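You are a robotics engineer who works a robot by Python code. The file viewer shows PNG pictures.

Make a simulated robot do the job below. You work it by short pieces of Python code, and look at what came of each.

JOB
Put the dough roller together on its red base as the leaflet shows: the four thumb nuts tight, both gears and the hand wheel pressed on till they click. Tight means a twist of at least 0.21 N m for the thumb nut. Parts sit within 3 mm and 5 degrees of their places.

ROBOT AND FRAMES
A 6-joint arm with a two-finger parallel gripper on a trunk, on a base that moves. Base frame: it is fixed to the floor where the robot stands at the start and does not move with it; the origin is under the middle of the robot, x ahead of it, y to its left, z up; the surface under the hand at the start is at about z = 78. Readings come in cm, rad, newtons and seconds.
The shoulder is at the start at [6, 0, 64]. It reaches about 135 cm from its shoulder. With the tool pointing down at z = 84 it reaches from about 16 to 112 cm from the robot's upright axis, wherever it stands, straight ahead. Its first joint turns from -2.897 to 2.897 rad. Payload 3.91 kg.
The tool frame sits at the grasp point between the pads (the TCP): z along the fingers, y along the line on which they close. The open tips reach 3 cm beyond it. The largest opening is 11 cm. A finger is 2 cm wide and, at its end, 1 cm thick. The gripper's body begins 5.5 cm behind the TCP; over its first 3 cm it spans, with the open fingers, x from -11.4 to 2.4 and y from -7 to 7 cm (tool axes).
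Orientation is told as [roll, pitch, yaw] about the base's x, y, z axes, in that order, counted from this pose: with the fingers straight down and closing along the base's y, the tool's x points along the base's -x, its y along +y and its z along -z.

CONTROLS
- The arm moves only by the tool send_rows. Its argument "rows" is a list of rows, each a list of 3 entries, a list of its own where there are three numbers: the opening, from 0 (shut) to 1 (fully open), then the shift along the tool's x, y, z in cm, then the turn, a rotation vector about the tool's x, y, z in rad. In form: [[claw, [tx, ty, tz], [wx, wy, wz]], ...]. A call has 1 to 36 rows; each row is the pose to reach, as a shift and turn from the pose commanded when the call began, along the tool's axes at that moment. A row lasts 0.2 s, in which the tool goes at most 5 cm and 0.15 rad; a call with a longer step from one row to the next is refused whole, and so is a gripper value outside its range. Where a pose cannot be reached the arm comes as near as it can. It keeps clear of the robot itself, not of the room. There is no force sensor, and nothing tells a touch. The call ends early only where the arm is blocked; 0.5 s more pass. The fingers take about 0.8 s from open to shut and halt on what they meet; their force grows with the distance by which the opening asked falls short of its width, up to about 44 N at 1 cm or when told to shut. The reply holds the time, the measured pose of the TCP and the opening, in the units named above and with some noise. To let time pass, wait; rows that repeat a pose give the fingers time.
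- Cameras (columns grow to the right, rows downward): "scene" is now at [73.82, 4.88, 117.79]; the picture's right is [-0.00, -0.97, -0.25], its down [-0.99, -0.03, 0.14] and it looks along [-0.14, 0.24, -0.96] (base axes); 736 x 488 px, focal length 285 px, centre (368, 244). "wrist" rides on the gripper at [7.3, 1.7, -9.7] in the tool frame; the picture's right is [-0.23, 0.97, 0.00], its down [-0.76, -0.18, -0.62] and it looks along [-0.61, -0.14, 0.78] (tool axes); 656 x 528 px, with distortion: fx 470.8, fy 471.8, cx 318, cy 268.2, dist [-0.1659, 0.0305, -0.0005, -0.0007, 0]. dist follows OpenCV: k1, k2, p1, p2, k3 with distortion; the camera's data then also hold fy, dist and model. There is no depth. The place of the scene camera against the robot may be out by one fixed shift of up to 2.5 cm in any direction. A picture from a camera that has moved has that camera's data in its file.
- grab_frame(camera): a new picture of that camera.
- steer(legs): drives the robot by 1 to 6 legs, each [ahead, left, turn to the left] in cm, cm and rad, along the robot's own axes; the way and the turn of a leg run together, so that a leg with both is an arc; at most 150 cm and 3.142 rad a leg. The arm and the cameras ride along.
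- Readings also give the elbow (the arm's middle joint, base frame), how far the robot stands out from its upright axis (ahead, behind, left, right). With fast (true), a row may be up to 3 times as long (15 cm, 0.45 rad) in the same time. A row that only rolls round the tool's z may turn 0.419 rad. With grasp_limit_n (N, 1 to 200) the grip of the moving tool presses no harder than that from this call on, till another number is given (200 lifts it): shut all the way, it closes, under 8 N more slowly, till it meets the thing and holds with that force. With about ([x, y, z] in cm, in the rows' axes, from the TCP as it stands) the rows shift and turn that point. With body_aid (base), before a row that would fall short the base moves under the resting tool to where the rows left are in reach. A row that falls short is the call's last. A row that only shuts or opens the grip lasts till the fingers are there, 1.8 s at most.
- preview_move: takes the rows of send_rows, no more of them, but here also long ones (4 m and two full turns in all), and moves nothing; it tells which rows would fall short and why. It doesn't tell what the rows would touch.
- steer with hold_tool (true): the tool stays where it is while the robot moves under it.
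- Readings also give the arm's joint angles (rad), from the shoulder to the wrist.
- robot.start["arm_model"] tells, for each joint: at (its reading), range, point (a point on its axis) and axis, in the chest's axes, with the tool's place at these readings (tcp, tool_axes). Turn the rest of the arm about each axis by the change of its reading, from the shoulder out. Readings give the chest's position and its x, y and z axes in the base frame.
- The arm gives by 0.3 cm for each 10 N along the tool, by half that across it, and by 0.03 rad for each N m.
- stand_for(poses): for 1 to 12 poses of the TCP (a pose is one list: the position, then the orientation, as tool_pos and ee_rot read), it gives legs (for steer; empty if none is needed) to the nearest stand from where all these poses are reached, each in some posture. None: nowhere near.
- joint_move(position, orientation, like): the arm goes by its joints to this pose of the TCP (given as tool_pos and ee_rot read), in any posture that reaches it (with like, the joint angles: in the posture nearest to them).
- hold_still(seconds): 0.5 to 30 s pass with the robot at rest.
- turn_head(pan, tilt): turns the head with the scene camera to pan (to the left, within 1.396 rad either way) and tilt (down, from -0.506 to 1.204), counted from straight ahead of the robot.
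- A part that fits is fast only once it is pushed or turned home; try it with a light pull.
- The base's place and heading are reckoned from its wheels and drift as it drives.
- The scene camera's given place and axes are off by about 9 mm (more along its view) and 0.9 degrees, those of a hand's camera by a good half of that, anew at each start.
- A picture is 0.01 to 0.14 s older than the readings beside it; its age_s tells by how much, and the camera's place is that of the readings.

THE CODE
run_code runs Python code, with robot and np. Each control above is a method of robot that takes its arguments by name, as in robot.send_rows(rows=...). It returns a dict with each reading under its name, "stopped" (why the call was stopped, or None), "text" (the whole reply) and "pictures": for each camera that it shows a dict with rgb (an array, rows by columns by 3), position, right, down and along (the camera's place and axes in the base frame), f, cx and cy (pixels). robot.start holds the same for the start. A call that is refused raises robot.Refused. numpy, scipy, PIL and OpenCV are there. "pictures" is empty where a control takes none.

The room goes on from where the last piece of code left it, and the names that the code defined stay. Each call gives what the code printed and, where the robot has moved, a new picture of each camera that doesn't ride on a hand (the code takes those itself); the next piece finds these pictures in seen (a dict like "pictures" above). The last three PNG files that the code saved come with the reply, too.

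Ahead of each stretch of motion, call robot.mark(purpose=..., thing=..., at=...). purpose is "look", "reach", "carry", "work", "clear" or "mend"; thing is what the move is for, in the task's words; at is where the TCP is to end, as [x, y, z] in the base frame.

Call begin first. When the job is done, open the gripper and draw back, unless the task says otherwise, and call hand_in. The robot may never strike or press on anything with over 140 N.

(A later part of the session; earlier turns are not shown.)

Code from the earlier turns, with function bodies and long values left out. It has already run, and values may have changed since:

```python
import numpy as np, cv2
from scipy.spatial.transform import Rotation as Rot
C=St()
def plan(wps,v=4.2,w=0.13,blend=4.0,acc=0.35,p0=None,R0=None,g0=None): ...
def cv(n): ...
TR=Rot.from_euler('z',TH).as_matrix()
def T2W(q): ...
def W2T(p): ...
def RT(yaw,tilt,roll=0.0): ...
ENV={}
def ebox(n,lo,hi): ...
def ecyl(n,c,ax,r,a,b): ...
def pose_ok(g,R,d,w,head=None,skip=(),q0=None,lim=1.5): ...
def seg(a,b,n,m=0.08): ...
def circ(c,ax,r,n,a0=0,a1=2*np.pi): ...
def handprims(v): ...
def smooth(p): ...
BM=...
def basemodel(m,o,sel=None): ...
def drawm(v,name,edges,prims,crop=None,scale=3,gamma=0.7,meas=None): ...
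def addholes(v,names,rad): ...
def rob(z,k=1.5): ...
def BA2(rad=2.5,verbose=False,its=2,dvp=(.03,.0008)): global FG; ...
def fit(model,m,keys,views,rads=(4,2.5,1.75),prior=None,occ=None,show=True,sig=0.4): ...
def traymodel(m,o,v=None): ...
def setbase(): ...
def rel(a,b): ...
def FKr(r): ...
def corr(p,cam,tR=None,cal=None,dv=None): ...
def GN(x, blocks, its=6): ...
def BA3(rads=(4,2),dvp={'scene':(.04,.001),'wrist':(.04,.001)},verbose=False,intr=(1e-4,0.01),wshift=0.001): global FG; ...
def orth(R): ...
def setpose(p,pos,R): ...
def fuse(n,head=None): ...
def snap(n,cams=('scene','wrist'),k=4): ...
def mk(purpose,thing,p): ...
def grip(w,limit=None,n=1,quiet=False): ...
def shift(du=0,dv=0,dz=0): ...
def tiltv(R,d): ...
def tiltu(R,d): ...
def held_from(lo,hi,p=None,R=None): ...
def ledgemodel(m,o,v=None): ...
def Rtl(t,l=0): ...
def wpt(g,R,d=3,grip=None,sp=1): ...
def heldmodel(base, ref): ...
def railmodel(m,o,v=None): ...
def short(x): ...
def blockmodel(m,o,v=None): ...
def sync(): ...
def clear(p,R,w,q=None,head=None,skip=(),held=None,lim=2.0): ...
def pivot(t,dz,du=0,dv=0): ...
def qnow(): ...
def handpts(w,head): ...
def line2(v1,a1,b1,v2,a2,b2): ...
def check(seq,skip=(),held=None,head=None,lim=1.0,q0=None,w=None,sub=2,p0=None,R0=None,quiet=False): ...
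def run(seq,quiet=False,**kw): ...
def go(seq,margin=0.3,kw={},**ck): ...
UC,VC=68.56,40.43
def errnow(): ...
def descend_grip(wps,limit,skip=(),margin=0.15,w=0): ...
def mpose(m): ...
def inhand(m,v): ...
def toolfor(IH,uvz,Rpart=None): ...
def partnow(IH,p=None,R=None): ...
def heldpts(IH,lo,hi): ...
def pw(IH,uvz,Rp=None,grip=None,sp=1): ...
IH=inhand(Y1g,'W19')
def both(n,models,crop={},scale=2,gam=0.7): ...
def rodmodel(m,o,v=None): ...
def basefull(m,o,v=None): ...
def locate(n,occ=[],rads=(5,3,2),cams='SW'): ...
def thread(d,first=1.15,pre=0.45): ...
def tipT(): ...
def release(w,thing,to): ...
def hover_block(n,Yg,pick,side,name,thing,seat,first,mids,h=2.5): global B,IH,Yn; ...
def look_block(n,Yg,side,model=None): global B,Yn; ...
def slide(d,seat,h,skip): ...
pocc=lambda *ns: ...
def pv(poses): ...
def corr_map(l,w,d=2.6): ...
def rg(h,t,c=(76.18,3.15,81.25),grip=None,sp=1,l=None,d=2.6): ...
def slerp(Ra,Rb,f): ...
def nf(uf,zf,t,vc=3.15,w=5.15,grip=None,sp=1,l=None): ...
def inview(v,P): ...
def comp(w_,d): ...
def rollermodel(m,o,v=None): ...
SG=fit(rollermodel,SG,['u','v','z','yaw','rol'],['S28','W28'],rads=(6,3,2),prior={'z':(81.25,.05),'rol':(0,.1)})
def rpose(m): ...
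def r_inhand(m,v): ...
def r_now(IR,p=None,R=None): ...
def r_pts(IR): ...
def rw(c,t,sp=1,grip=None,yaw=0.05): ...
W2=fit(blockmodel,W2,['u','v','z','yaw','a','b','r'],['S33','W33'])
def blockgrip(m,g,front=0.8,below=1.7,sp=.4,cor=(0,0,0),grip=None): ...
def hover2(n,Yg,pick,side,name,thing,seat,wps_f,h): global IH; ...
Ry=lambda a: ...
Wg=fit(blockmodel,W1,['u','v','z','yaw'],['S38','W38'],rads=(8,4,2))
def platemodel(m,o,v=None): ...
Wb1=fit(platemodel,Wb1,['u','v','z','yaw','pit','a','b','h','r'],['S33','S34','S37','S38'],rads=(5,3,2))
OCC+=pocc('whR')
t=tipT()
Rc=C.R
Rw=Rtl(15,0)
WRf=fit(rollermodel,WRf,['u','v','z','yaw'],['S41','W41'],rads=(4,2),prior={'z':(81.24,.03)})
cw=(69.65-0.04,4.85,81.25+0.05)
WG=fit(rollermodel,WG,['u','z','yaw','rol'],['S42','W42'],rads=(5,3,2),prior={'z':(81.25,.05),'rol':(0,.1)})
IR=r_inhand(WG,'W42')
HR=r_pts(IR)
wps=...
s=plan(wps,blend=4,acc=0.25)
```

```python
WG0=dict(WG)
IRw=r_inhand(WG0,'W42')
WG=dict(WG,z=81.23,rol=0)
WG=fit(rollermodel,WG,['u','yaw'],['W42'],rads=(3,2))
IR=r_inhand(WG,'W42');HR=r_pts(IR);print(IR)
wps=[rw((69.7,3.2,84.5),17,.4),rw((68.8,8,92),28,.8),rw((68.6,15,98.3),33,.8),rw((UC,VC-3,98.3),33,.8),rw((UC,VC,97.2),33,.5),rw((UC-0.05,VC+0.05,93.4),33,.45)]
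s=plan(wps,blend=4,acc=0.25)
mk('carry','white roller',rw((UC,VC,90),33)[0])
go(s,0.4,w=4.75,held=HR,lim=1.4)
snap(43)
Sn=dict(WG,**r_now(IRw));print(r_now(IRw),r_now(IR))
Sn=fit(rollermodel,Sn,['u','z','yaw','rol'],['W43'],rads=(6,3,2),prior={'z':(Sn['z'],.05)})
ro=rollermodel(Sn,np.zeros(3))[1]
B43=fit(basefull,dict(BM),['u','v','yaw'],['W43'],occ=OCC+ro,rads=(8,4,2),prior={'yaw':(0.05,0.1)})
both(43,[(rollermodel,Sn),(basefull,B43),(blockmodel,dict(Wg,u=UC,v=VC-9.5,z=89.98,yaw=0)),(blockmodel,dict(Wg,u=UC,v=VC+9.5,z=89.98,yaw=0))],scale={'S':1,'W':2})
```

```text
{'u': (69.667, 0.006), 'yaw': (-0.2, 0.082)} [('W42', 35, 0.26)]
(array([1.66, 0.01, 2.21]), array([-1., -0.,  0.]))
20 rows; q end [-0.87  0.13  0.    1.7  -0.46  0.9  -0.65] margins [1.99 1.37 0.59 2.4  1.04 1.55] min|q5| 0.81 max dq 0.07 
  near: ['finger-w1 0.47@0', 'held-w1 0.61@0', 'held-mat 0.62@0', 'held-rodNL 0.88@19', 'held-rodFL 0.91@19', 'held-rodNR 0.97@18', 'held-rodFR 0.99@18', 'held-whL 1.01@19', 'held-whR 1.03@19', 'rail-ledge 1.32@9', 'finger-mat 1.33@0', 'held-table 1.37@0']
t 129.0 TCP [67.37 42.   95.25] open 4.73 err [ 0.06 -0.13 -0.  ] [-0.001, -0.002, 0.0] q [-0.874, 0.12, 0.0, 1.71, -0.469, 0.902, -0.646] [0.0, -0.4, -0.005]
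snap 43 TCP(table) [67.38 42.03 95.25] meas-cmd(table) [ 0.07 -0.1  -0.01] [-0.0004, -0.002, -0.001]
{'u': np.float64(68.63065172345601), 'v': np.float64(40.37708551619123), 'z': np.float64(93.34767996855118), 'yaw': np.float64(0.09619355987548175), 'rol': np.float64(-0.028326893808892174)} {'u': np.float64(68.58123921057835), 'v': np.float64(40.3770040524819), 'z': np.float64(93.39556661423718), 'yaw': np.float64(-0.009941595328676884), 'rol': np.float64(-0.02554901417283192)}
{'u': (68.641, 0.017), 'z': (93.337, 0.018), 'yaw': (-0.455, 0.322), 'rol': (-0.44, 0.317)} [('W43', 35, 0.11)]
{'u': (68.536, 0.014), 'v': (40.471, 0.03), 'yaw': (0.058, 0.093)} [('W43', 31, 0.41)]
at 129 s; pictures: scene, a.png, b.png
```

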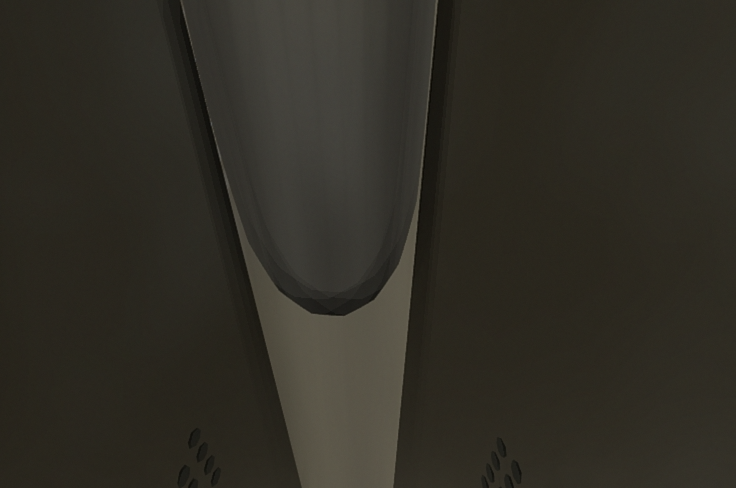

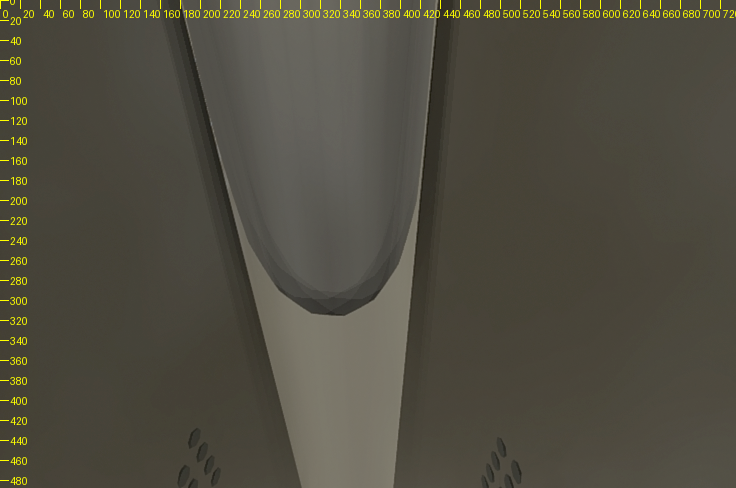

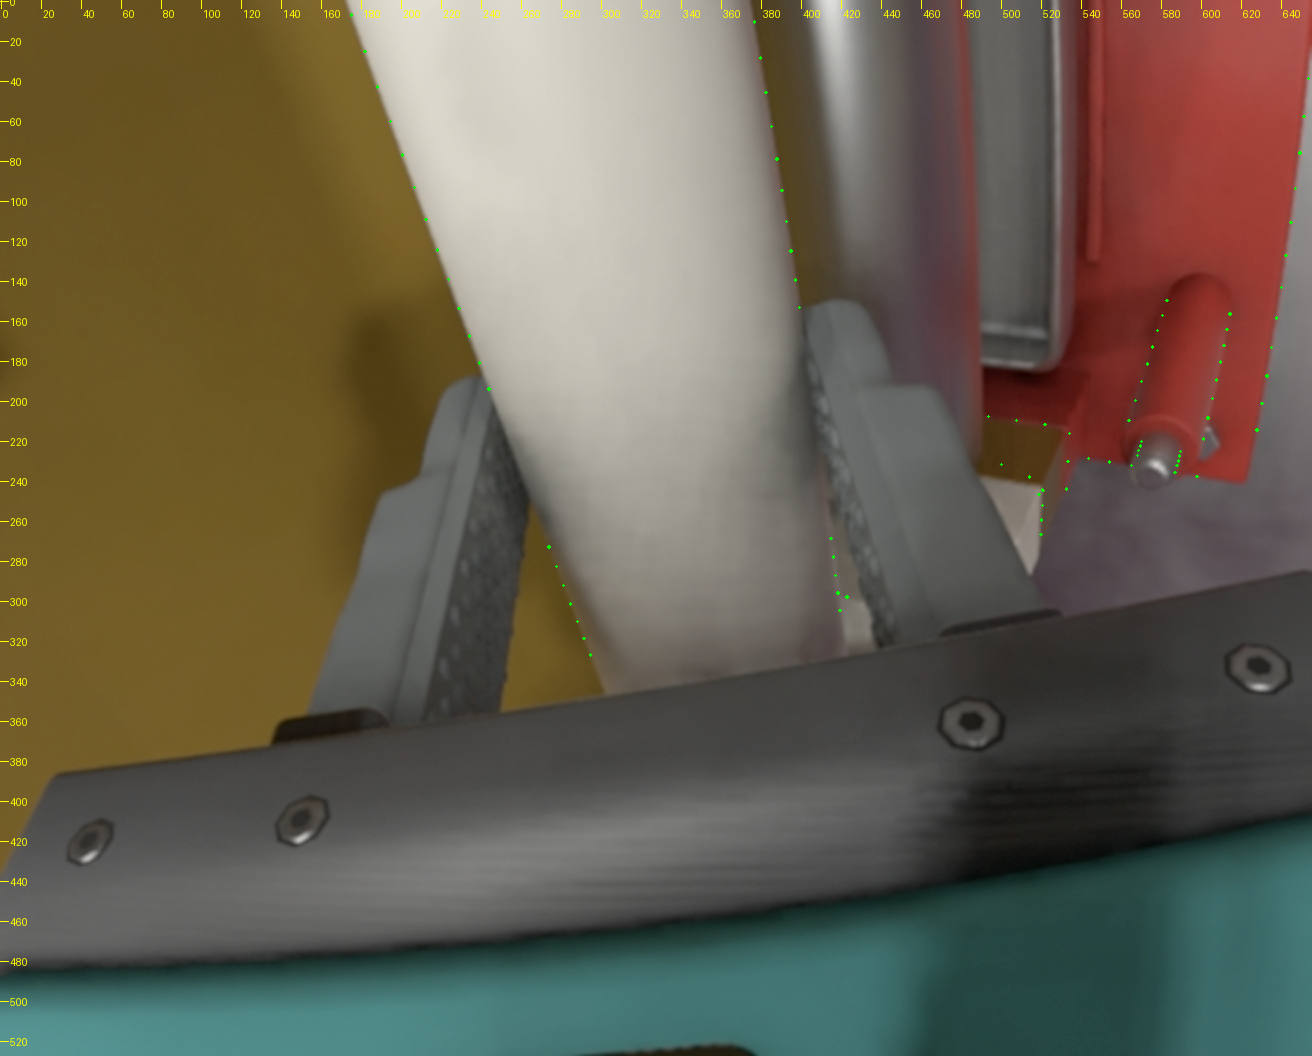

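```python
d=(-0.06,0.07);p0=C.p.copy();z0=93.37
run([(p0+T2W((d[0],d[1],-z)),C.R,0) for z in (0.3,0.8,1.3,1.65)])
e=errnow()
if e[2]>0.2: raise RuntimeError('landed')
dz=89.93-(z0-1.65)
run(plan([(shift(0,0,dz+0.5),None,None,0.2),(shift(0,0,dz),None,None,0.08)],blend=0.2))
snap(44)
Sn=dict(WG,**r_now(IRw));print(r_now(IRw),r_now(IR))
Sn=fit(rollermodel,Sn,['u','z','yaw','rol'],['W44'],rads=(4,2),prior={'z':(Sn['z'],.05)})
both(44,[(rollermodel,Sn),(basefull,B43)],scale=1)
```

```text
t 130.2 TCP [67.24 42.13 93.52] open 4.73 err [-0.01 -0.08 -0.08] [0.0, -0.002, 0.0] q [-0.876, 0.127, 0.0, 1.733, -0.48, 0.876, -0.625] [0.0, -0.4, -0.005]
t 131.2 TCP [67.39 42.18 91.9 ] open 4.73 err [ 0.14 -0.02  0.09] [0.0, -0.002, -0.002] q [-0.876, 0.133, 0.0, 1.756, -0.492, 0.852, -0.607] [0.0, -0.4, -0.005]
snap 44 TCP(table) [67.38 42.16 91.91] meas-cmd(table) [ 0.13 -0.04  0.1 ] [0.0002, -0.0033, -0.0023]
{'u': np.float64(68.62961680550423), 'v': np.float64(40.50809364287209), 'z': np.float64(90.01200464821072), 'yaw': np.float64(0.0217123375775538), 'rol': np.float64(0.007840170281038616)} {'u': np.float64(68.58014335000229), 'v': np.float64(40.50804617048434), 'z': np.float64(90.05982837503484), 'yaw': np.float64(-0.08441918857158116), 'rol': np.float64(0.010753029612646582)}
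{'u': (68.613, 0.014), 'z': (90.021, 0.017), 'yaw': (0.161, 0.236), 'rol': (0.125, 0.273)} [('W44', 35, 0.09)]
at 131 s; pictures: scene, a.png, b.png
```

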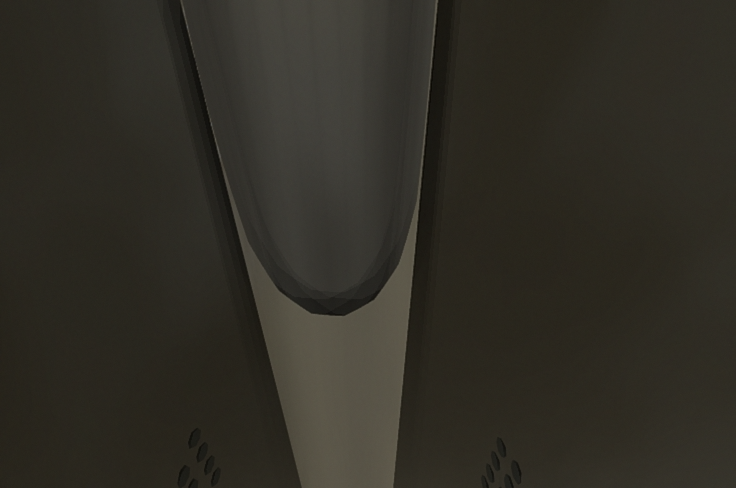

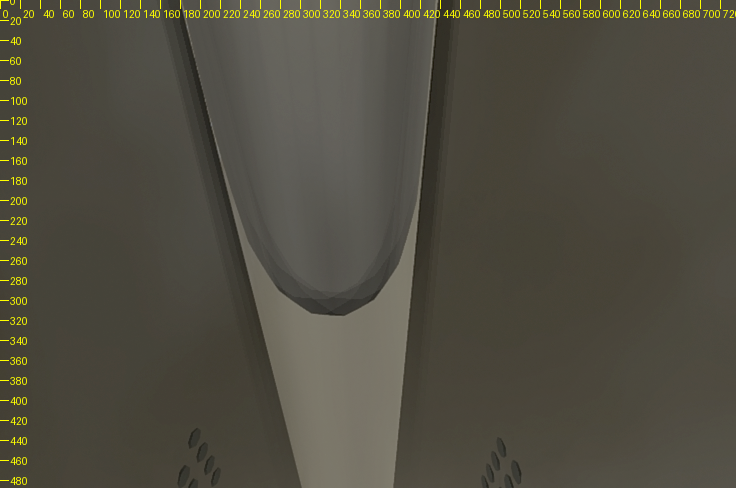

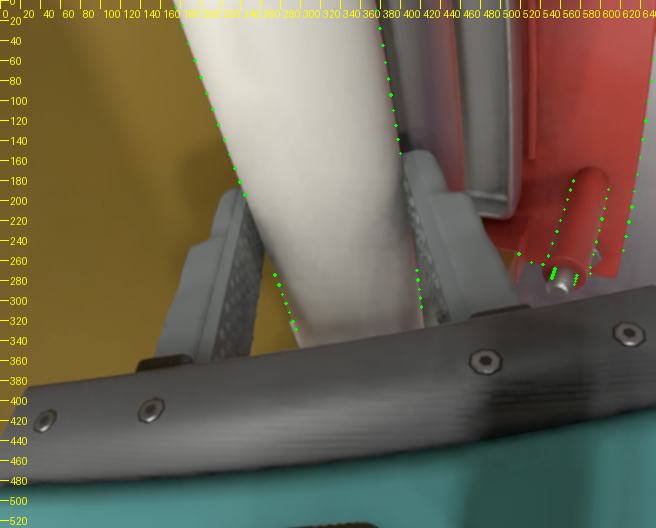

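```python
ecyl('white',(UC,90.0),1,2.4,VC-8.25,VC+8.25);ecyl('whiteax',(UC,90.0),1,.7,VC-12.3,VC+10.4)
OCC.append(('c',T2W((UC,VC-8.2,90)),T2W((UC,VC+8.2,90)),2.45));OCC.append(('c',T2W((UC,VC-12.3,90)),T2W((UC,VC+10.4,90)),.7))
def capmodel(m,o,v=None):
    R=TR@Rot.from_euler('ZYX',[m['yaw'],m.get('pit',0),m.get('rol',0)],degrees=True).as_matrix();c=T2W((m['u'],m['v'],m['z']));a,b,h=m['a'],m['b'],m['h'];f=lambda x,y,z:c+R@np.array([x,y,z]);E_=[]
    for s in(-1,1):
        E_.append(seg(f(-a,s*b,0),f(a,s*b,0),18,.04))
        for t in(-1,1): E_.append(seg(f(t*.75,s*b,-h),f(t*a,s*b,-h),6));E_.append(seg(f(t*a,s*b,0),f(t*a,s*b,-h),4))
        E_.append(seg(f(s*a,-b,0),f(s*a,b,0),6));E_.append(circ(f(s*2.8,0,0),R[:,2],m['r'],20));E_.append(seg(f(s*a,-b,-h),f(s*a,b,-h),5))
    return E_,[('b',f(0,0,-h/2),R,(a,b,h/2))]
R1m=dict(W2,u=53.03,v=-5.37,z=80.6,yaw=0,h=1.8)
R1m=fit(capmodel,R1m,['u','v','z','yaw','h'],['S37','S33','W37','W33','S38'],rads=(5,3,2))
R2m=fit(capmodel,dict(R1m,v=-9.87),['u','v','z','yaw'],['S37','S33','W33','S38'],rads=(5,3,2),occ=capmodel(R1m,0)[1])
v='S37';e,pr=capmodel(R1m,0);e2,pr2=capmodel(R2m,0);drawm(v,'a.png',e+e2,pr+pr2,crop=(440,200,736,488),scale=4)
ecyl('blue',(52.66,-14.93),2,2.75,78.8,80.25);ecyl('n1',(56.61,-1.69),2,1.55,78.8,80.5)
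for g in (36,40,44):
    for m in (R1m,R2m): print('pick',g,short(pose_ok((m['u']-2.9,m['v'],79.8),RT(0,g,0),3,3.3,q0=[-.1,-.4,0,2.4,0,.4,0])))
    for s in (1,-1):
        print('   seat',s,short(pose_ok((UC-2.9,VC+9.5*s,91.0),RT(0,g,0),3,3.3,q0=[-.7,0,0,1.8,0,1.1,0.5])))
        print('   top ',s,short(pose_ok((UC-2.9,VC+9.5*s,96),RT(0,g,0),3,2.2,q0=[-.7,0,0,1.8,0,1.1,0.5])))
```

```text
{'u': (53.011, 0.004), 'v': (-5.348, 0.004), 'z': (80.606, 0.003), 'yaw': (0.168, 0.068), 'h': (1.729, 0.007)} [('S37', 98, 0.22), ('S33', 56, 0.22), ('W37', 116, 0.47), ('W33', 64, 0.44), ('S38', 44, 0.37)]
{'u': (53.023, 0.007), 'v': (-9.826, 0.008), 'z': (80.61, 0.005), 'yaw': (-0.199, 0.145)} [('S37', 32, 0.22), ('S33', 38, 0.35), ('W33', 55, 0.31), ('S38', 0, None)]
pick 36 ([-0.02, -0.42, 0.0, 2.47, 0.18, 0.48, -0.28], [('finger-mat', 0.37), ('finger-r1', 0.53), ('finger-r2', 0.77), ('finger-table', 1.12)])
pick 36 ([0.12, -0.4, 0.0, 2.46, 0.35, 0.5, -0.54], [('finger-blue', 0.25), ('finger-mat', 0.37), ('finger-r2', 0.51), ('finger-r1', 0.71), ('finger-table', 1.12)])
   seat 1 ([-1.0, 0.18, 0.0, 1.69, -0.58, 0.91, 1.11], [('finger-white', 0.18), ('finger-whL', 0.66), ('finger-rodNL', 1.23)])
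   top  1 ([-1.0, 0.16, 0.0, 1.62, -0.55, 0.99, 1.06], [('finger-rodNL', 1.46)])
   seat -1 ([-0.77, -0.03, 0.0, 1.93, -0.5, 0.77, 0.89], [('finger-white', 0.18), ('finger-whR', 0.66), ('finger-rodNR', 1.23)])
   top  -1 ([-0.77, -0.05, 0.0, 1.86, -0.46, 0.85, 0.83], [('finger-rodNR', 1.46)])
pick 40 ([-0.01, -0.44, 0.0, 2.5, 0.25, 0.4, -0.35], [('finger-mat', 0.32), ('finger-r1', 0.53), ('finger-r2', 0.77), ('finger-table', 1.07)])
pick 40 ([0.13, -0.42, 0.0, 2.49, 0.46, 0.43, -0.65], [('finger-blue', 0.3), ('finger-mat', 0.32), ('finger-r2', 0.51), ('finger-r1', 0.71), ('finger-table', 1.07)])
   seat 1 ([-1.01, 0.16, 0.0, 1.72, -0.68, 0.87, 1.2], [('finger-white', 0.24), ('finger-whL', 0.64), ('finger-rodNL', 1.23)])
   top  1 ([-1.01, 0.15, 0.0, 1.65, -0.64, 0.94, 1.13], [('finger-rodNL', 1.4)])
   seat -1 ([-0.78, -0.05, 0.0, 1.97, -0.6, 0.72, 0.98], [('finger-white', 0.24), ('finger-whR', 0.64), ('finger-rodNR', 1.23)])
   top  -1 ([-0.78, -0.06, 0.0, 1.89, -0.55, 0.8, 0.91], [('finger-rodNR', 1.4)])
pick 44 ([-0.01, -0.45, 0.0, 2.53, 0.35, 0.32, -0.45], [('finger-mat', 0.27), ('finger-r1', 0.53), ('finger-r2', 0.77), ('finger-table', 1.02)])
pick 44 ([0.14, -0.43, 0.0, 2.52, 0.61, 0.37, -0.81], [('finger-mat', 0.27), ('finger-blue', 0.35), ('finger-r2', 0.51), ('finger-r1', 0.71), ('finger-table', 1.02)])
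   seat 1 ([-1.03, 0.16, 0.0, 1.75, -0.79, 0.84, 1.29], [('finger-white', 0.31), ('finger-whL', 0.61), ('finger-rodNL', 1.23)])
   top  1 ([-1.03, 0.14, 0.0, 1.68, -0.73, 0.91, 1.21], [('finger-rodNL', 1.34)])
   seat -1 ([-0.8, -0.06, 0.0, 2.0, -0.72, 0.67, 1.09], [('finger-white', 0.31), ('finger-whR', 0.61), ('finger-rodNR', 1.23)])
   top  -1 ([-0.8, -0.08, 0.0, 1.92, -0.65, 0.75, 1.0], [('finger-rodNR', 1.34)])
at 131 s; pictures: a.png
```

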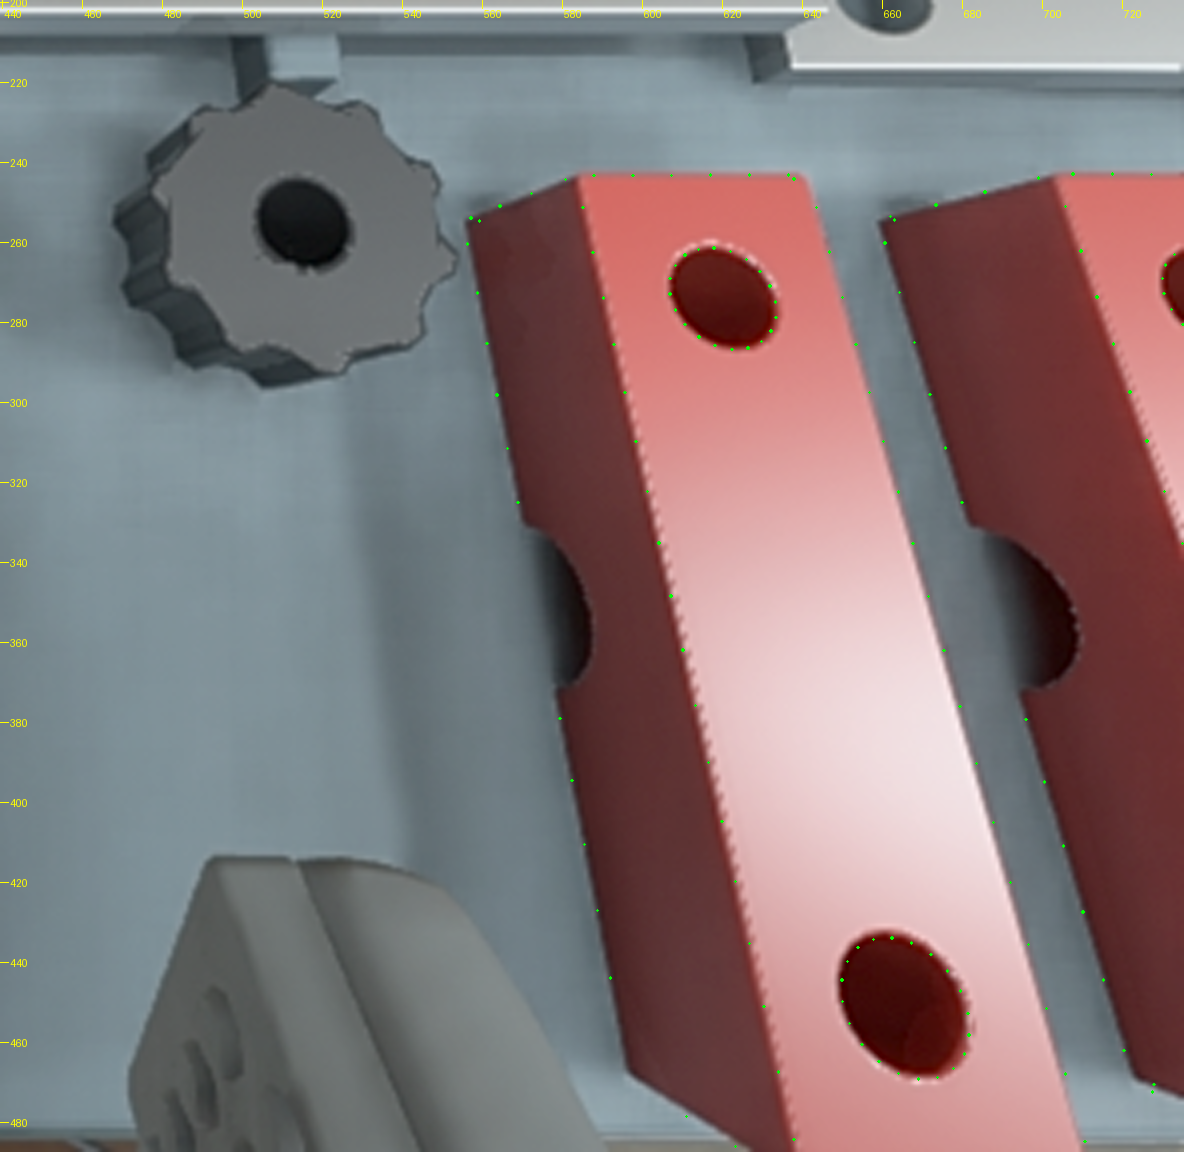

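```python
ebox('r1',(49.0,-6.45,78.8),(57.0,-4.25,80.6));ebox('r2',(49.0,-10.93,78.8),(57.0,-8.73,80.6))
t=tipT();zt=TR.T@C.R[:,2];Rc=C.R;Rr=RT(0,40,0)
release(5.8,'white roller',C.p-C.R[:,2]*5)
g=blockgrip(R1m,40,3.0,0.76,sp=.35,cor=(-0.05,0,0.1));gp=W2T(g[0]+3*g[1][:,2])
wps=[wpt(t-zt*3.5+[0,0,0.2],Rc,sp=.5),wpt(t-zt*5.5+[-3.5,0,2.5],Rc),wpt((56,22,95),slerp(Rc,Rr,.35),grip=4.5/11),wpt(gp+[0.5,1.5,8],Rr,grip=3.3/11),wpt(gp+[0,0,3],g[1],sp=.6),g]
mk('reach','red cap',g[0])
go(plan(wps,blend=3),0.2,lim=1.4)
e=errnow()
assert np.linalg.norm(e)<0.3
grip(0,30)
snap(45)
Cg=fit(capmodel,dict(R1m,h=1.8),['u','v','z','yaw'],['S45','W45'],rads=(8,4,2))
both(45,[(capmodel,Cg)],scale=1)
```

```text
t 131.9 TCP [67.39 42.15 91.86] open 5.83 err [ 0.14 -0.05  0.05] [0.0, -0.002, -0.002] q [-0.876, 0.134, 0.0, 1.758, -0.492, 0.85, -0.607] [0.0, -0.4, -0.005]
22 rows; q end [-0.01 -0.44  0.    2.5   0.26  0.4  -0.36] margins [1.93 0.98 0.07 2.38 1.04 2.38] min|q5| 0.40 max dq 0.1 
  near: ['finger-white 0.40@0', 'finger-mat 0.46@21', 'finger-r1 0.54@20', 'finger-r2 0.72@20', 'head-rodNL 1.11@0', 'finger-table 1.21@21']
t 137.4 TCP [48.03 -5.35 82.05] open 3.32 err [-0.    0.01 -0.19] [0.002, 0.002, 0.001] q [-0.014, -0.442, 0.0, 2.503, 0.262, 0.401, -0.361] [0.0, -0.4, -0.005]
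t 138.5 TCP [48.04 -5.37 82.06] open 2.16 err [ 0.   -0.   -0.18] [0.002, 0.002, 0.001] q [-0.014, -0.442, 0.0, 2.503, 0.262, 0.403, -0.361] [0.0, -0.4, -0.005]
snap 45 TCP(table) [48.04 -5.4  82.08] meas-cmd(table) [ 0.01 -0.04 -0.17] [0.0018, 0.0027, 0.0012]
{'u': (52.988, 0.005), 'v': (-5.361, 0.003), 'z': (80.575, 0.005), 'yaw': (0.231, 0.071)} [('S45', 73, 0.43), ('W45', 69, 0.38)]
at 139 s; pictures: scene, a.png, b.png
```

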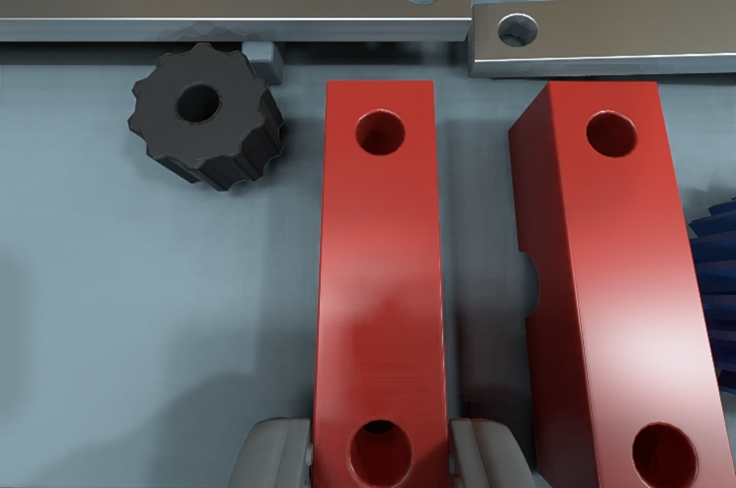

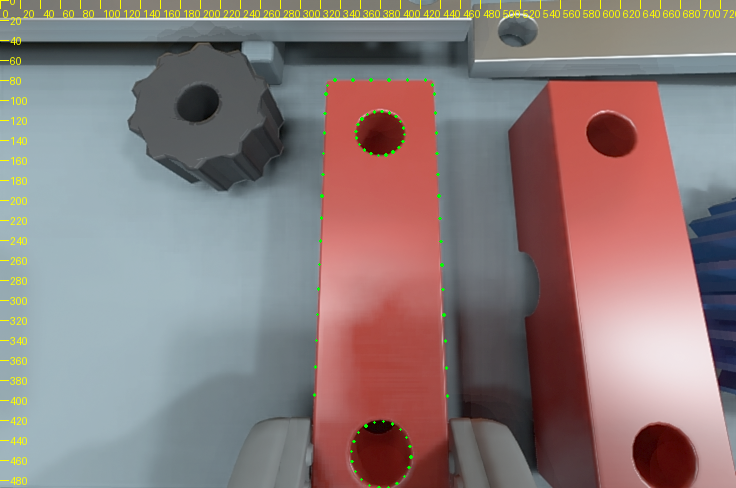

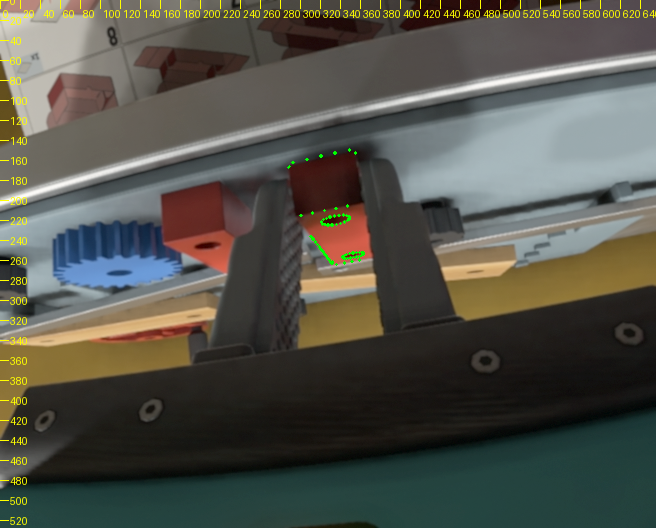

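```python
def hover3(n,Yg,pick,side,name,thing,seat,wps_f,h,model):
    global IH
    IH=inhand(Yg,pick);HB=heldpts(IH,(-4,-1.1,-h),(4,1.1,0));ENV.pop(name,None)
    tgt=(UC-0.06,VC+side*9.5+0.05,94.24+h+0.6)
    mk('carry',thing,toolfor(IH,(UC,VC+side*9.5,seat+h))[0])
    go(plan(wps_f(IH)+[pw(IH,tgt,sp=.6)],blend=5),0.3,held=HB,w=2.2,lim=1.5,skip=(('held','mat'),))
    return look_block(n,Yg,side,model)
d=hover3(46,Cg,'S45',1,'r1','red cap',90.0,lambda IH:[pw(IH,(53.2,-5.3,84.5),Ry(0),sp=.7),pw(IH,(59,15,96),Ry(0)),pw(IH,(65,44,98.2),Ry(0))],1.8,capmodel)
```

```text
19 rows; q end [-1.01  0.15  0.    1.65 -0.64  0.94  1.13] margins [1.85 1.   0.07 2.23 1.06 1.87] min|q5| 0.42 max dq 0.22 
  near: ['held-rodNL 0.54@18', 'held-rodFL 0.54@18', 'held-n1 0.98@0', 'finger-mat 1.02@0', 'held-rodNR 1.07@11', 'finger-r2 1.28@0', 'finger-rodNL 1.36@18', 'held-table 1.45@0']
t 143.5 TCP [63.74 49.91 98.1 ] open 2.16 err [ 0.19 -0.05 -0.04] [0.004, -0.003, 0.002] q [-1.018, 0.141, 0.0, 1.656, -0.639, 0.939, 1.133] [0.0, -0.4, -0.005]
snap 46 TCP(table) [63.71 49.9  98.13] meas-cmd(table) [ 0.15 -0.06 -0.01] [0.0038, -0.0017, 0.0014]
{'u': (68.645, 0.006), 'v': (49.928, 0.003), 'z': (96.643, 0.005), 'yaw': (0.062, 0.071), 'pit': (0.107, 0.094), 'rol': (0.179, 0.182)} [('S46', 69, 0.58), ('W46', 71, 0.48)]
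{'u': (68.55, 0.015), 'v': (40.407, 0.01), 'yaw': (0.03, 0.09)} [('S46', 77, 0.53), ('W46', 25, 0.47)]
offset [-0.1  -0.02] yaw -0.03
at 144 s; pictures: scene, a.png, b.png
```

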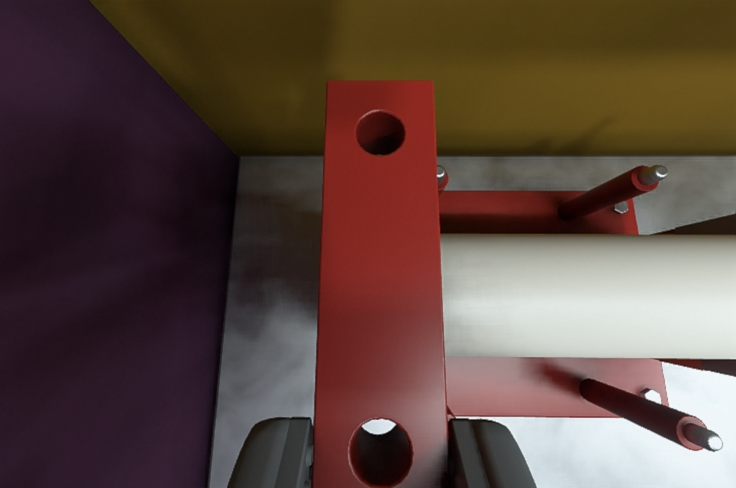

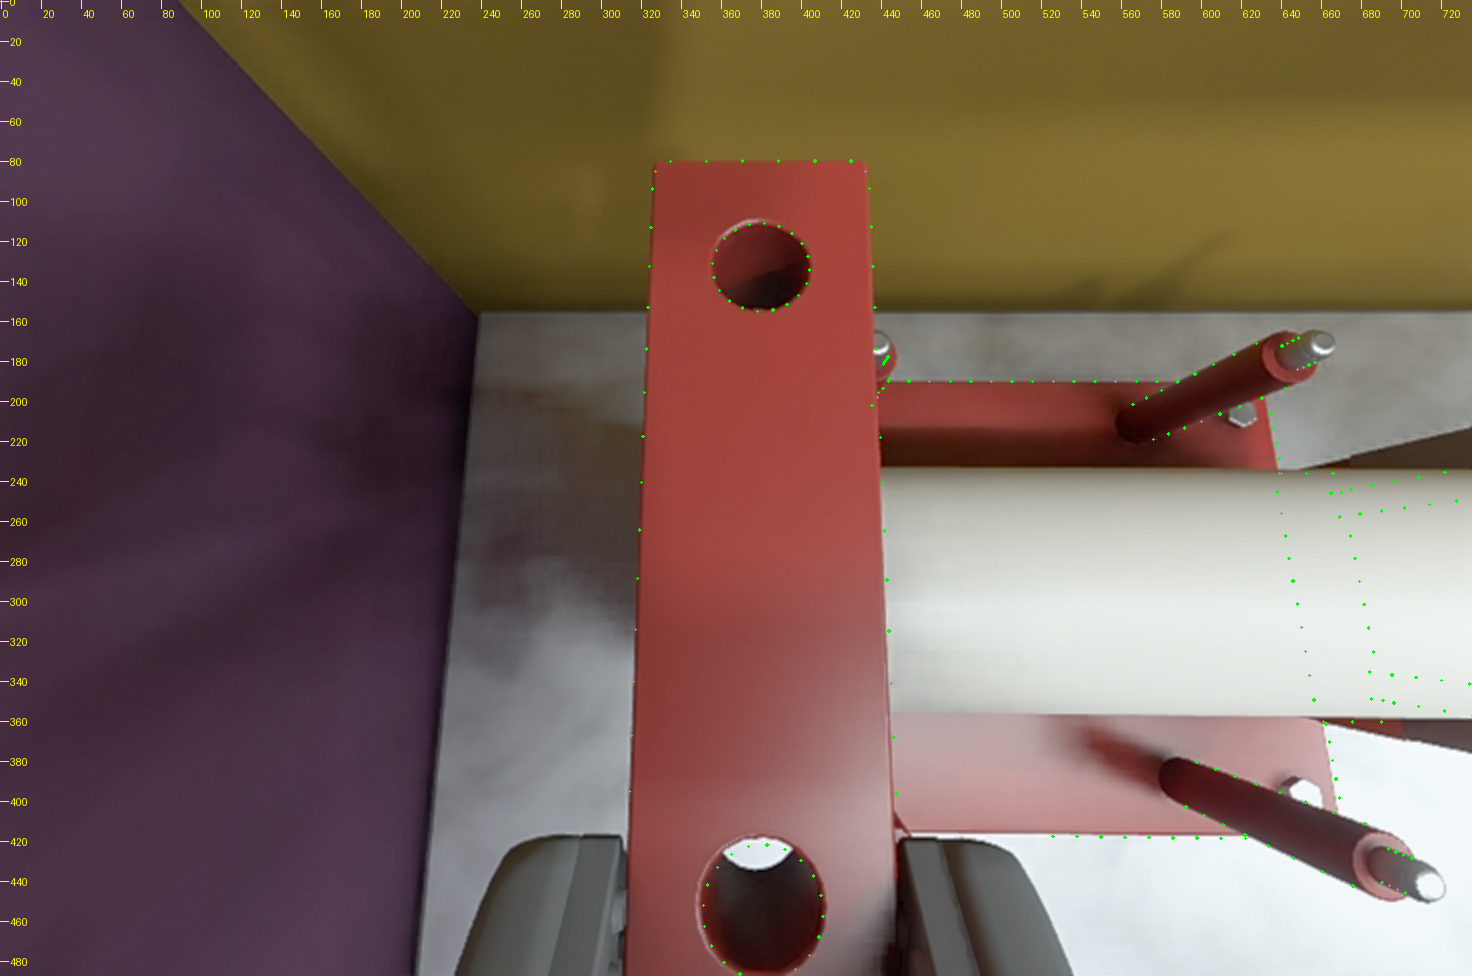

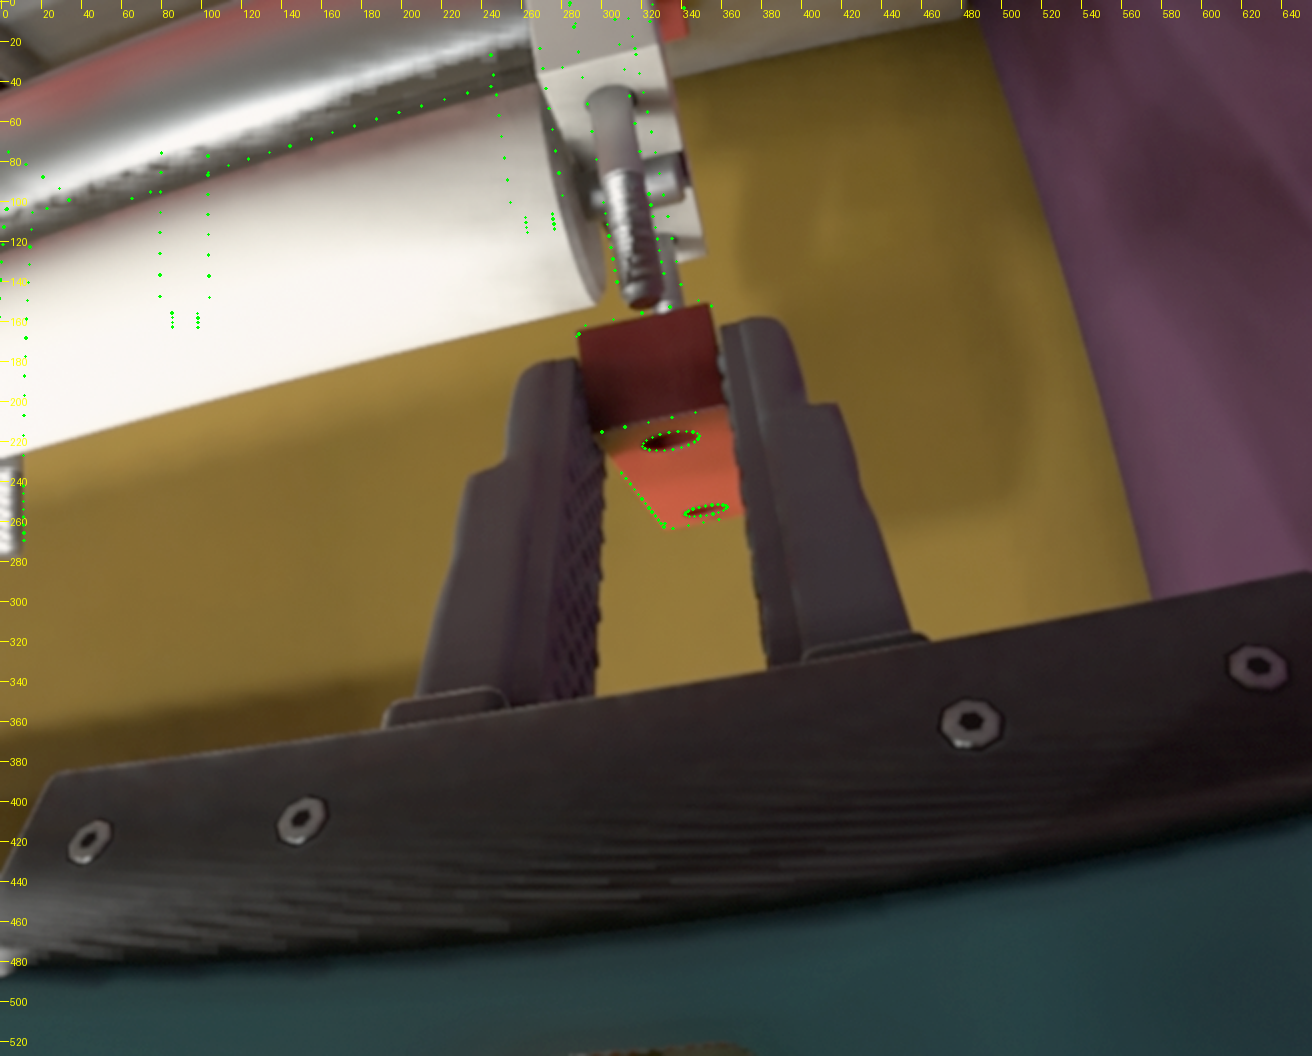

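```python
def slide2(d,seat,h,margin=0.2,first=1.2):
    e=thread(d,first=first,pre=0.5)
    if e[2]>0.2: raise RuntimeError('did not start on the rods')
    zt=seat+h-partnow(IH,C.p,C.R)['z']
    go(plan([(shift(0,0,zt+0.6),None,None,0.4),(shift(0,0,zt+0.03),None,None,0.15)],blend=0.3),margin,w=2.2,lim=1.3)
slide2((-0.11,0.03),90.0,1.8)
snap(47)
Yn=dict(Cg,**partnow(IH));Yn=fit(capmodel,Yn,['u','v','z','yaw','pit'],['S47','W47'],rads=(4,2))
both(47,[(capmodel,Yn)],scale={'S':1,'W':2})
```

```text
t 144.8 TCP [63.57 49.96 96.84] open 2.16 err [ 0.12 -0.03 -0.1 ] [0.004, -0.003, 0.002] q [-1.019, 0.145, 0.0, 1.677, -0.649, 0.922, 1.15] [0.0, -0.4, -0.005]
4 rows; q end [-1.02  0.16  0.    1.72 -0.68  0.88  1.2 ] margins [1.85 1.62 0.84 2.18 1.09 1.8 ] min|q5| 0.88 max dq 0.02 
  near: ['finger-whL 0.35@3', 'finger-white 0.49@3', 'finger-rodNL 0.62@0']
t 146.1 TCP [63.58 50.   93.38] open 2.16 err [0.13 0.01 0.05] [0.004, -0.003, 0.001] q [-1.019, 0.155, 0.0, 1.728, -0.681, 0.873, 1.203] [0.0, -0.4, -0.005]
snap 47 TCP(table) [63.55 49.96 93.36] meas-cmd(table) [ 0.1  -0.03  0.03] [0.0033, -0.0019, 0.0006]
{'u': (68.517, 0.006), 'v': (49.989, 0.003), 'z': (91.828, 0.006), 'yaw': (-0.018, 0.078), 'pit': (0.017, 0.108)} [('S47', 58, 0.38), ('W47', 64, 1.12)]
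at 146 s; pictures: scene, a.png, b.png
```

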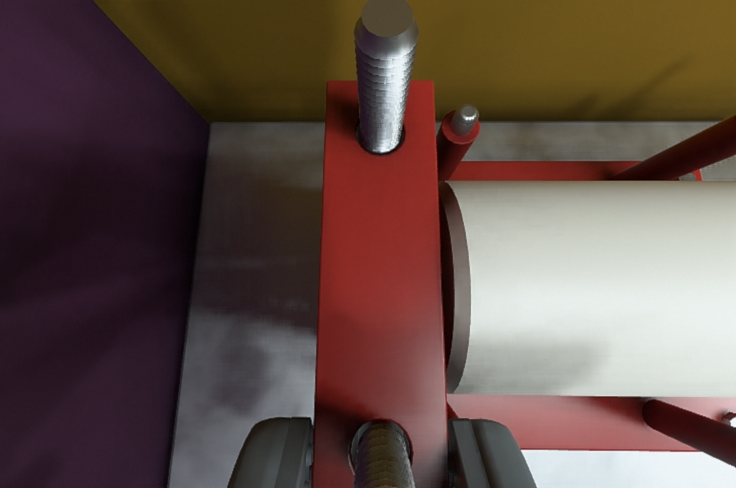

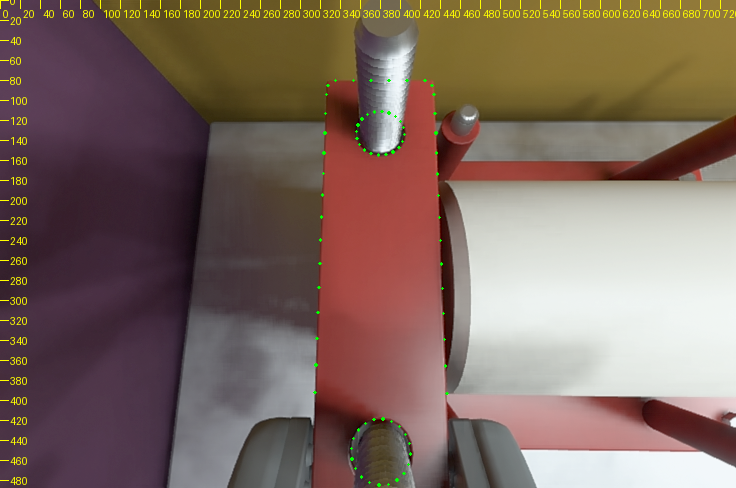

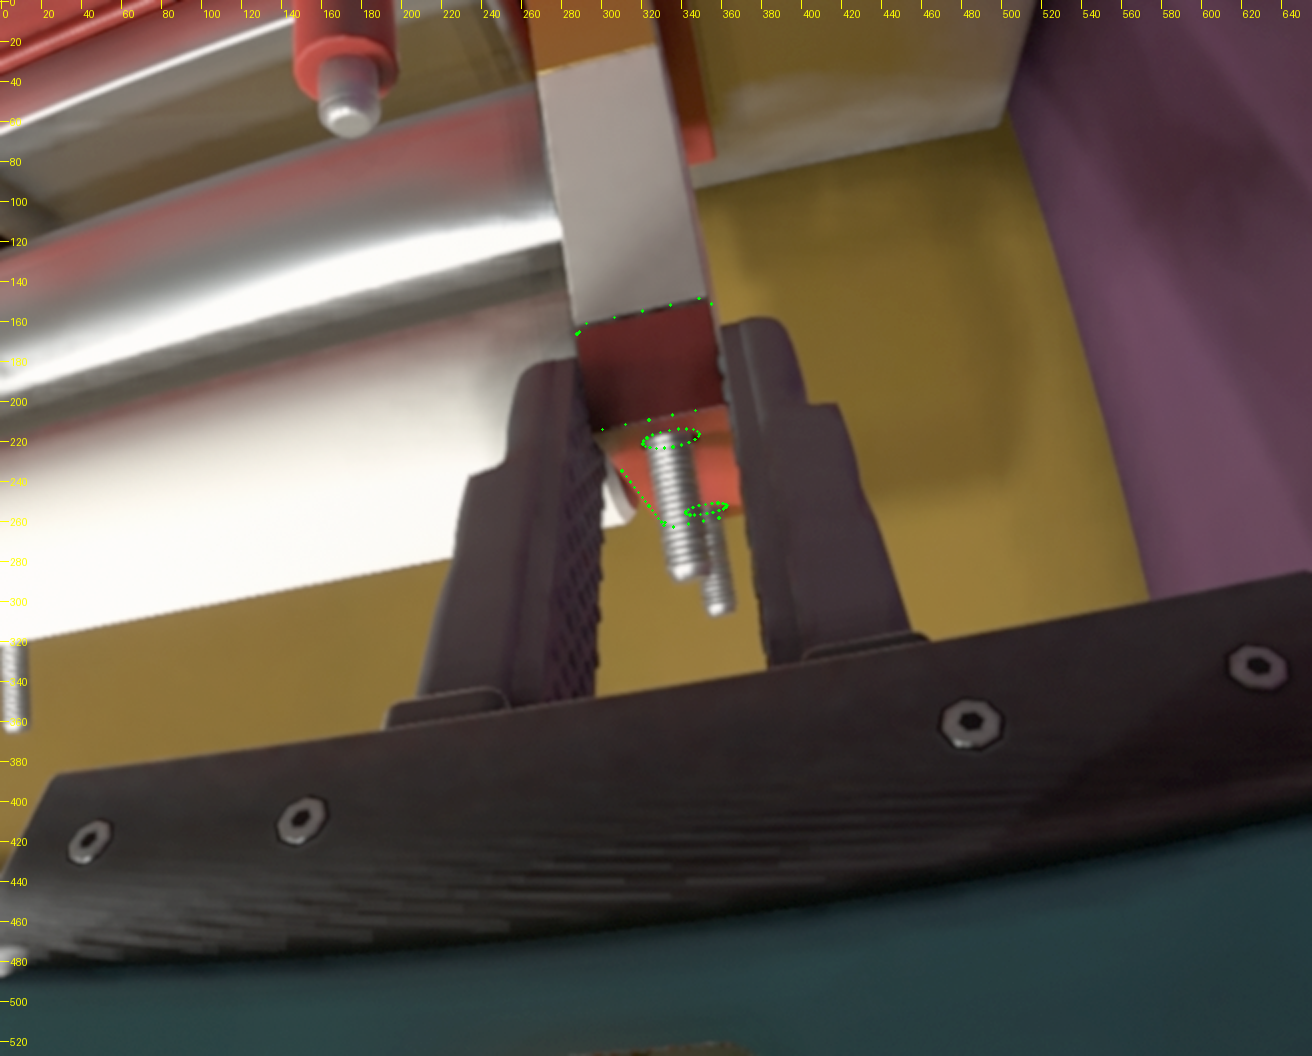

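```python
ebox('capL',(UC-4,VC+8.4,89.9),(UC+4,VC+10.6,91.82));OCC+=pocc('capL')
R2m=fit(capmodel,dict(R2m,h=1.8),['u','v','z','yaw'],['S45','S37','S33'],rads=(4,2),occ=capmodel(R1m,0)[1])
t=tipT();Rc=C.R
release(3.2,'red cap',C.p+T2W((-4,0,3)))
g=blockgrip(R2m,40,3.0,0.76,sp=.35,cor=(-0.03,0.05,0.12));gp=W2T(g[0]+3*g[1][:,2])
wps=[wpt(t+[-2.2,0,1.3],Rc,sp=.6),wpt(t+[-5.5,-1,2],Rc),wpt((54,15,92),Rr),wpt(gp+[0.3,1.5,7],Rr),wpt(gp+[0,0,3],g[1],sp=.6),g]
mk('reach','red cap',g[0])
go(plan(wps,blend=3),0.2,lim=1.2)
assert np.linalg.norm(errnow())<0.3
grip(0,30)
snap(48)
Cg=fit(capmodel,R2m,['u','v','z','yaw'],['S48','W48'],rads=(8,4,2))
assert abs(C.last['opening']-2.18)<0.12 and abs(Cg['z']-80.6)<0.1
d=hover3(49,Cg,'S48',-1,'r2','red cap',90.0,lambda IH:[pw(IH,(53.2,-9.5,84.5),Ry(0),sp=.7),pw(IH,(59,8,95),Ry(0)),pw(IH,(65,26,98.2),Ry(0))],1.8,capmodel)
```

```text
{'u': (52.973, 0.004), 'v': (-9.839, 0.004), 'z': (80.568, 0.005), 'yaw': (0.03, 0.067)} [('S45', 71, 0.29), ('S37', 20, 1.01), ('S33', 38, 0.21)]
t 146.9 TCP [63.57 49.98 93.42] open 3.16 err [ 0.13 -0.01  0.09] [0.004, -0.003, 0.002] q [-1.019, 0.155, 0.0, 1.728, -0.677, 0.874, 1.199] [0.0, -0.4, -0.005]
22 rows; q end [ 0.13 -0.42  0.    2.49  0.46  0.44 -0.65] margins [1.8  0.99 0.08 2.18 1.09 1.77] min|q5| 0.44 max dq 0.23 
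  near: ['finger-capL 0.44@0', 'finger-mat 0.45@21', 'finger-r2 0.46@20', 'finger-blue 0.52@21', 'finger-whL 0.85@0', 'finger-white 1.03@0', 'finger-rodNL 1.12@0', 'finger-table 1.20@21']
t 152.6 TCP [48.23 -9.75 81.98] open 3.16 err [ 0.21  0.04 -0.25] [0.006, 0.0, 0.0] q [0.131, -0.421, 0.0, 2.491, 0.468, 0.438, -0.656] [0.0, -0.4, -0.005]
Traceback (most recent call last):
  File "code109", line 9, in <module>
    assert np.linalg.norm(errnow())<0.3
           ^^^^^^^^^^^^^^^^^^^^^^^^^^^^
AssertionError
at 153 s; pictures: scene
```

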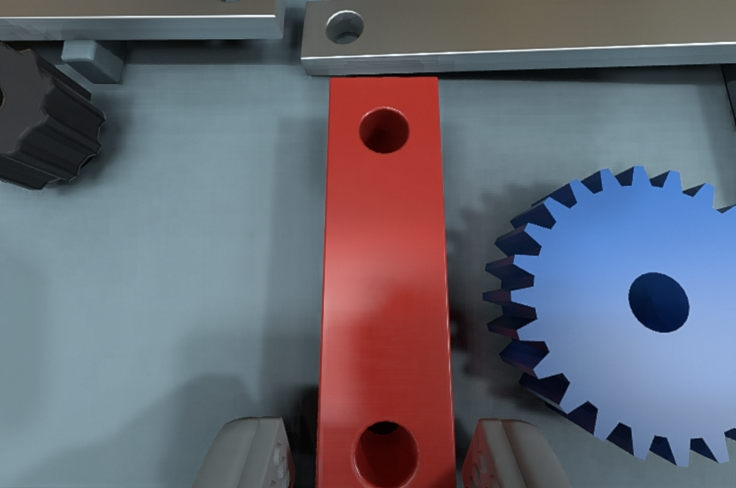

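```python
snap(48)
Ct=fit(capmodel,R2m,['u','v','z','yaw'],['S48','W48'],rads=(8,4,2))
IHt=inhand(Ct,'S48');p,R=toolfor(IHt,(UC,VC-9.5,91.8));cl=clear(p,R,2.2,lim=1.2);print(cl,W2T(C.mp+3*C.mR[:,2]))
assert cl[('finger','white')]>0.2
grip(0,30)
snap(48)
Cg=fit(capmodel,Ct,['u','v','z','yaw'],['S48','W48'],rads=(8,4,2))
assert abs(C.last['opening']-2.18)<0.12 and abs(Cg['z']-80.6)<0.1
d=hover3(49,Cg,'S48',-1,'r2','red cap',90.0,lambda IH:[pw(IH,(53.2,-9.5,84.5),Ry(0),sp=.7),pw(IH,(59,8,95),Ry(0)),pw(IH,(65,26,98.2),Ry(0))],1.8,capmodel)
```

```text
snap 48 TCP(table) [48.13 -9.79 82.  ] meas-cmd(table) [ 0.12 -0.   -0.23] [0.0049, 0.0017, 0.0004]
{'u': (53.093, 0.005), 'v': (-9.846, 0.003), 'z': (80.556, 0.005), 'yaw': (0.198, 0.061)} [('S48', 75, 0.51), ('W48', 110, 0.59)]
{('finger', 'rodNR'): 0.61, ('finger', 'whR'): 0.25, ('finger', 'white'): 0.32} [50.06 -9.78 79.7 ]
t 154.0 TCP [48.23 -9.72 81.98] open 2.15 err [ 0.22  0.08 -0.25] [0.005, -0.004, -0.001] q [0.131, -0.422, 0.0, 2.494, 0.475, 0.433, -0.661] [0.0, -0.4, -0.005]
snap 48 TCP(table) [48.14 -9.76 82.  ] meas-cmd(table) [ 0.12  0.03 -0.22] [0.004, -0.003, -0.0004]
{'u': (53.086, 0.004), 'v': (-9.742, 0.003), 'z': (80.585, 0.005), 'yaw': (-0.224, 0.068)} [('S48', 72, 0.5), ('W48', 71, 0.68)]
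16 rows; q end [-0.78 -0.07  0.    1.9  -0.55  0.79  0.91] margins [2.08 1.01 0.09 2.31 1.22 2.09] min|q5| 0.45 max dq 0.22 
  near: ['held-rodNR 0.54@15', 'held-rodFR 0.54@15', 'finger-mat 0.97@0', 'finger-blue 1.16@0', 'held-b2 1.17@0', 'finger-rodNR 1.30@15', 'held-blue 1.34@0', 'held-table 1.45@0']
t 158.6 TCP [63.63 30.73 97.89] open 2.15 err [ 0.08 -0.21 -0.17] [-0.0, -0.002, -0.004] q [-0.787, -0.072, 0.0, 1.902, -0.557, 0.787, 0.918] [0.0, -0.4, -0.005]
snap 49 TCP(table) [63.61 30.77 97.92] meas-cmd(table) [ 0.06 -0.18 -0.14] [0.0, -0.0003, -0.0035]
{'u': (68.557, 0.006), 'v': (30.782, 0.003), 'z': (96.482, 0.006), 'yaw': (-0.208, 0.071), 'pit': (-0.283, 0.106), 'rol': (-0.031, 0.183)} [('S49', 71, 0.53), ('W49', 69, 0.77)]
{'u': (68.557, 0.014), 'v': (40.383, 0.008), 'yaw': (0.129, 0.094)} [('S49', 90, 0.52), ('W49', 22, 0.64)]
offset [0.  0.1] yaw 0.34
at 159 s; pictures: scene, a.png, b.png
```

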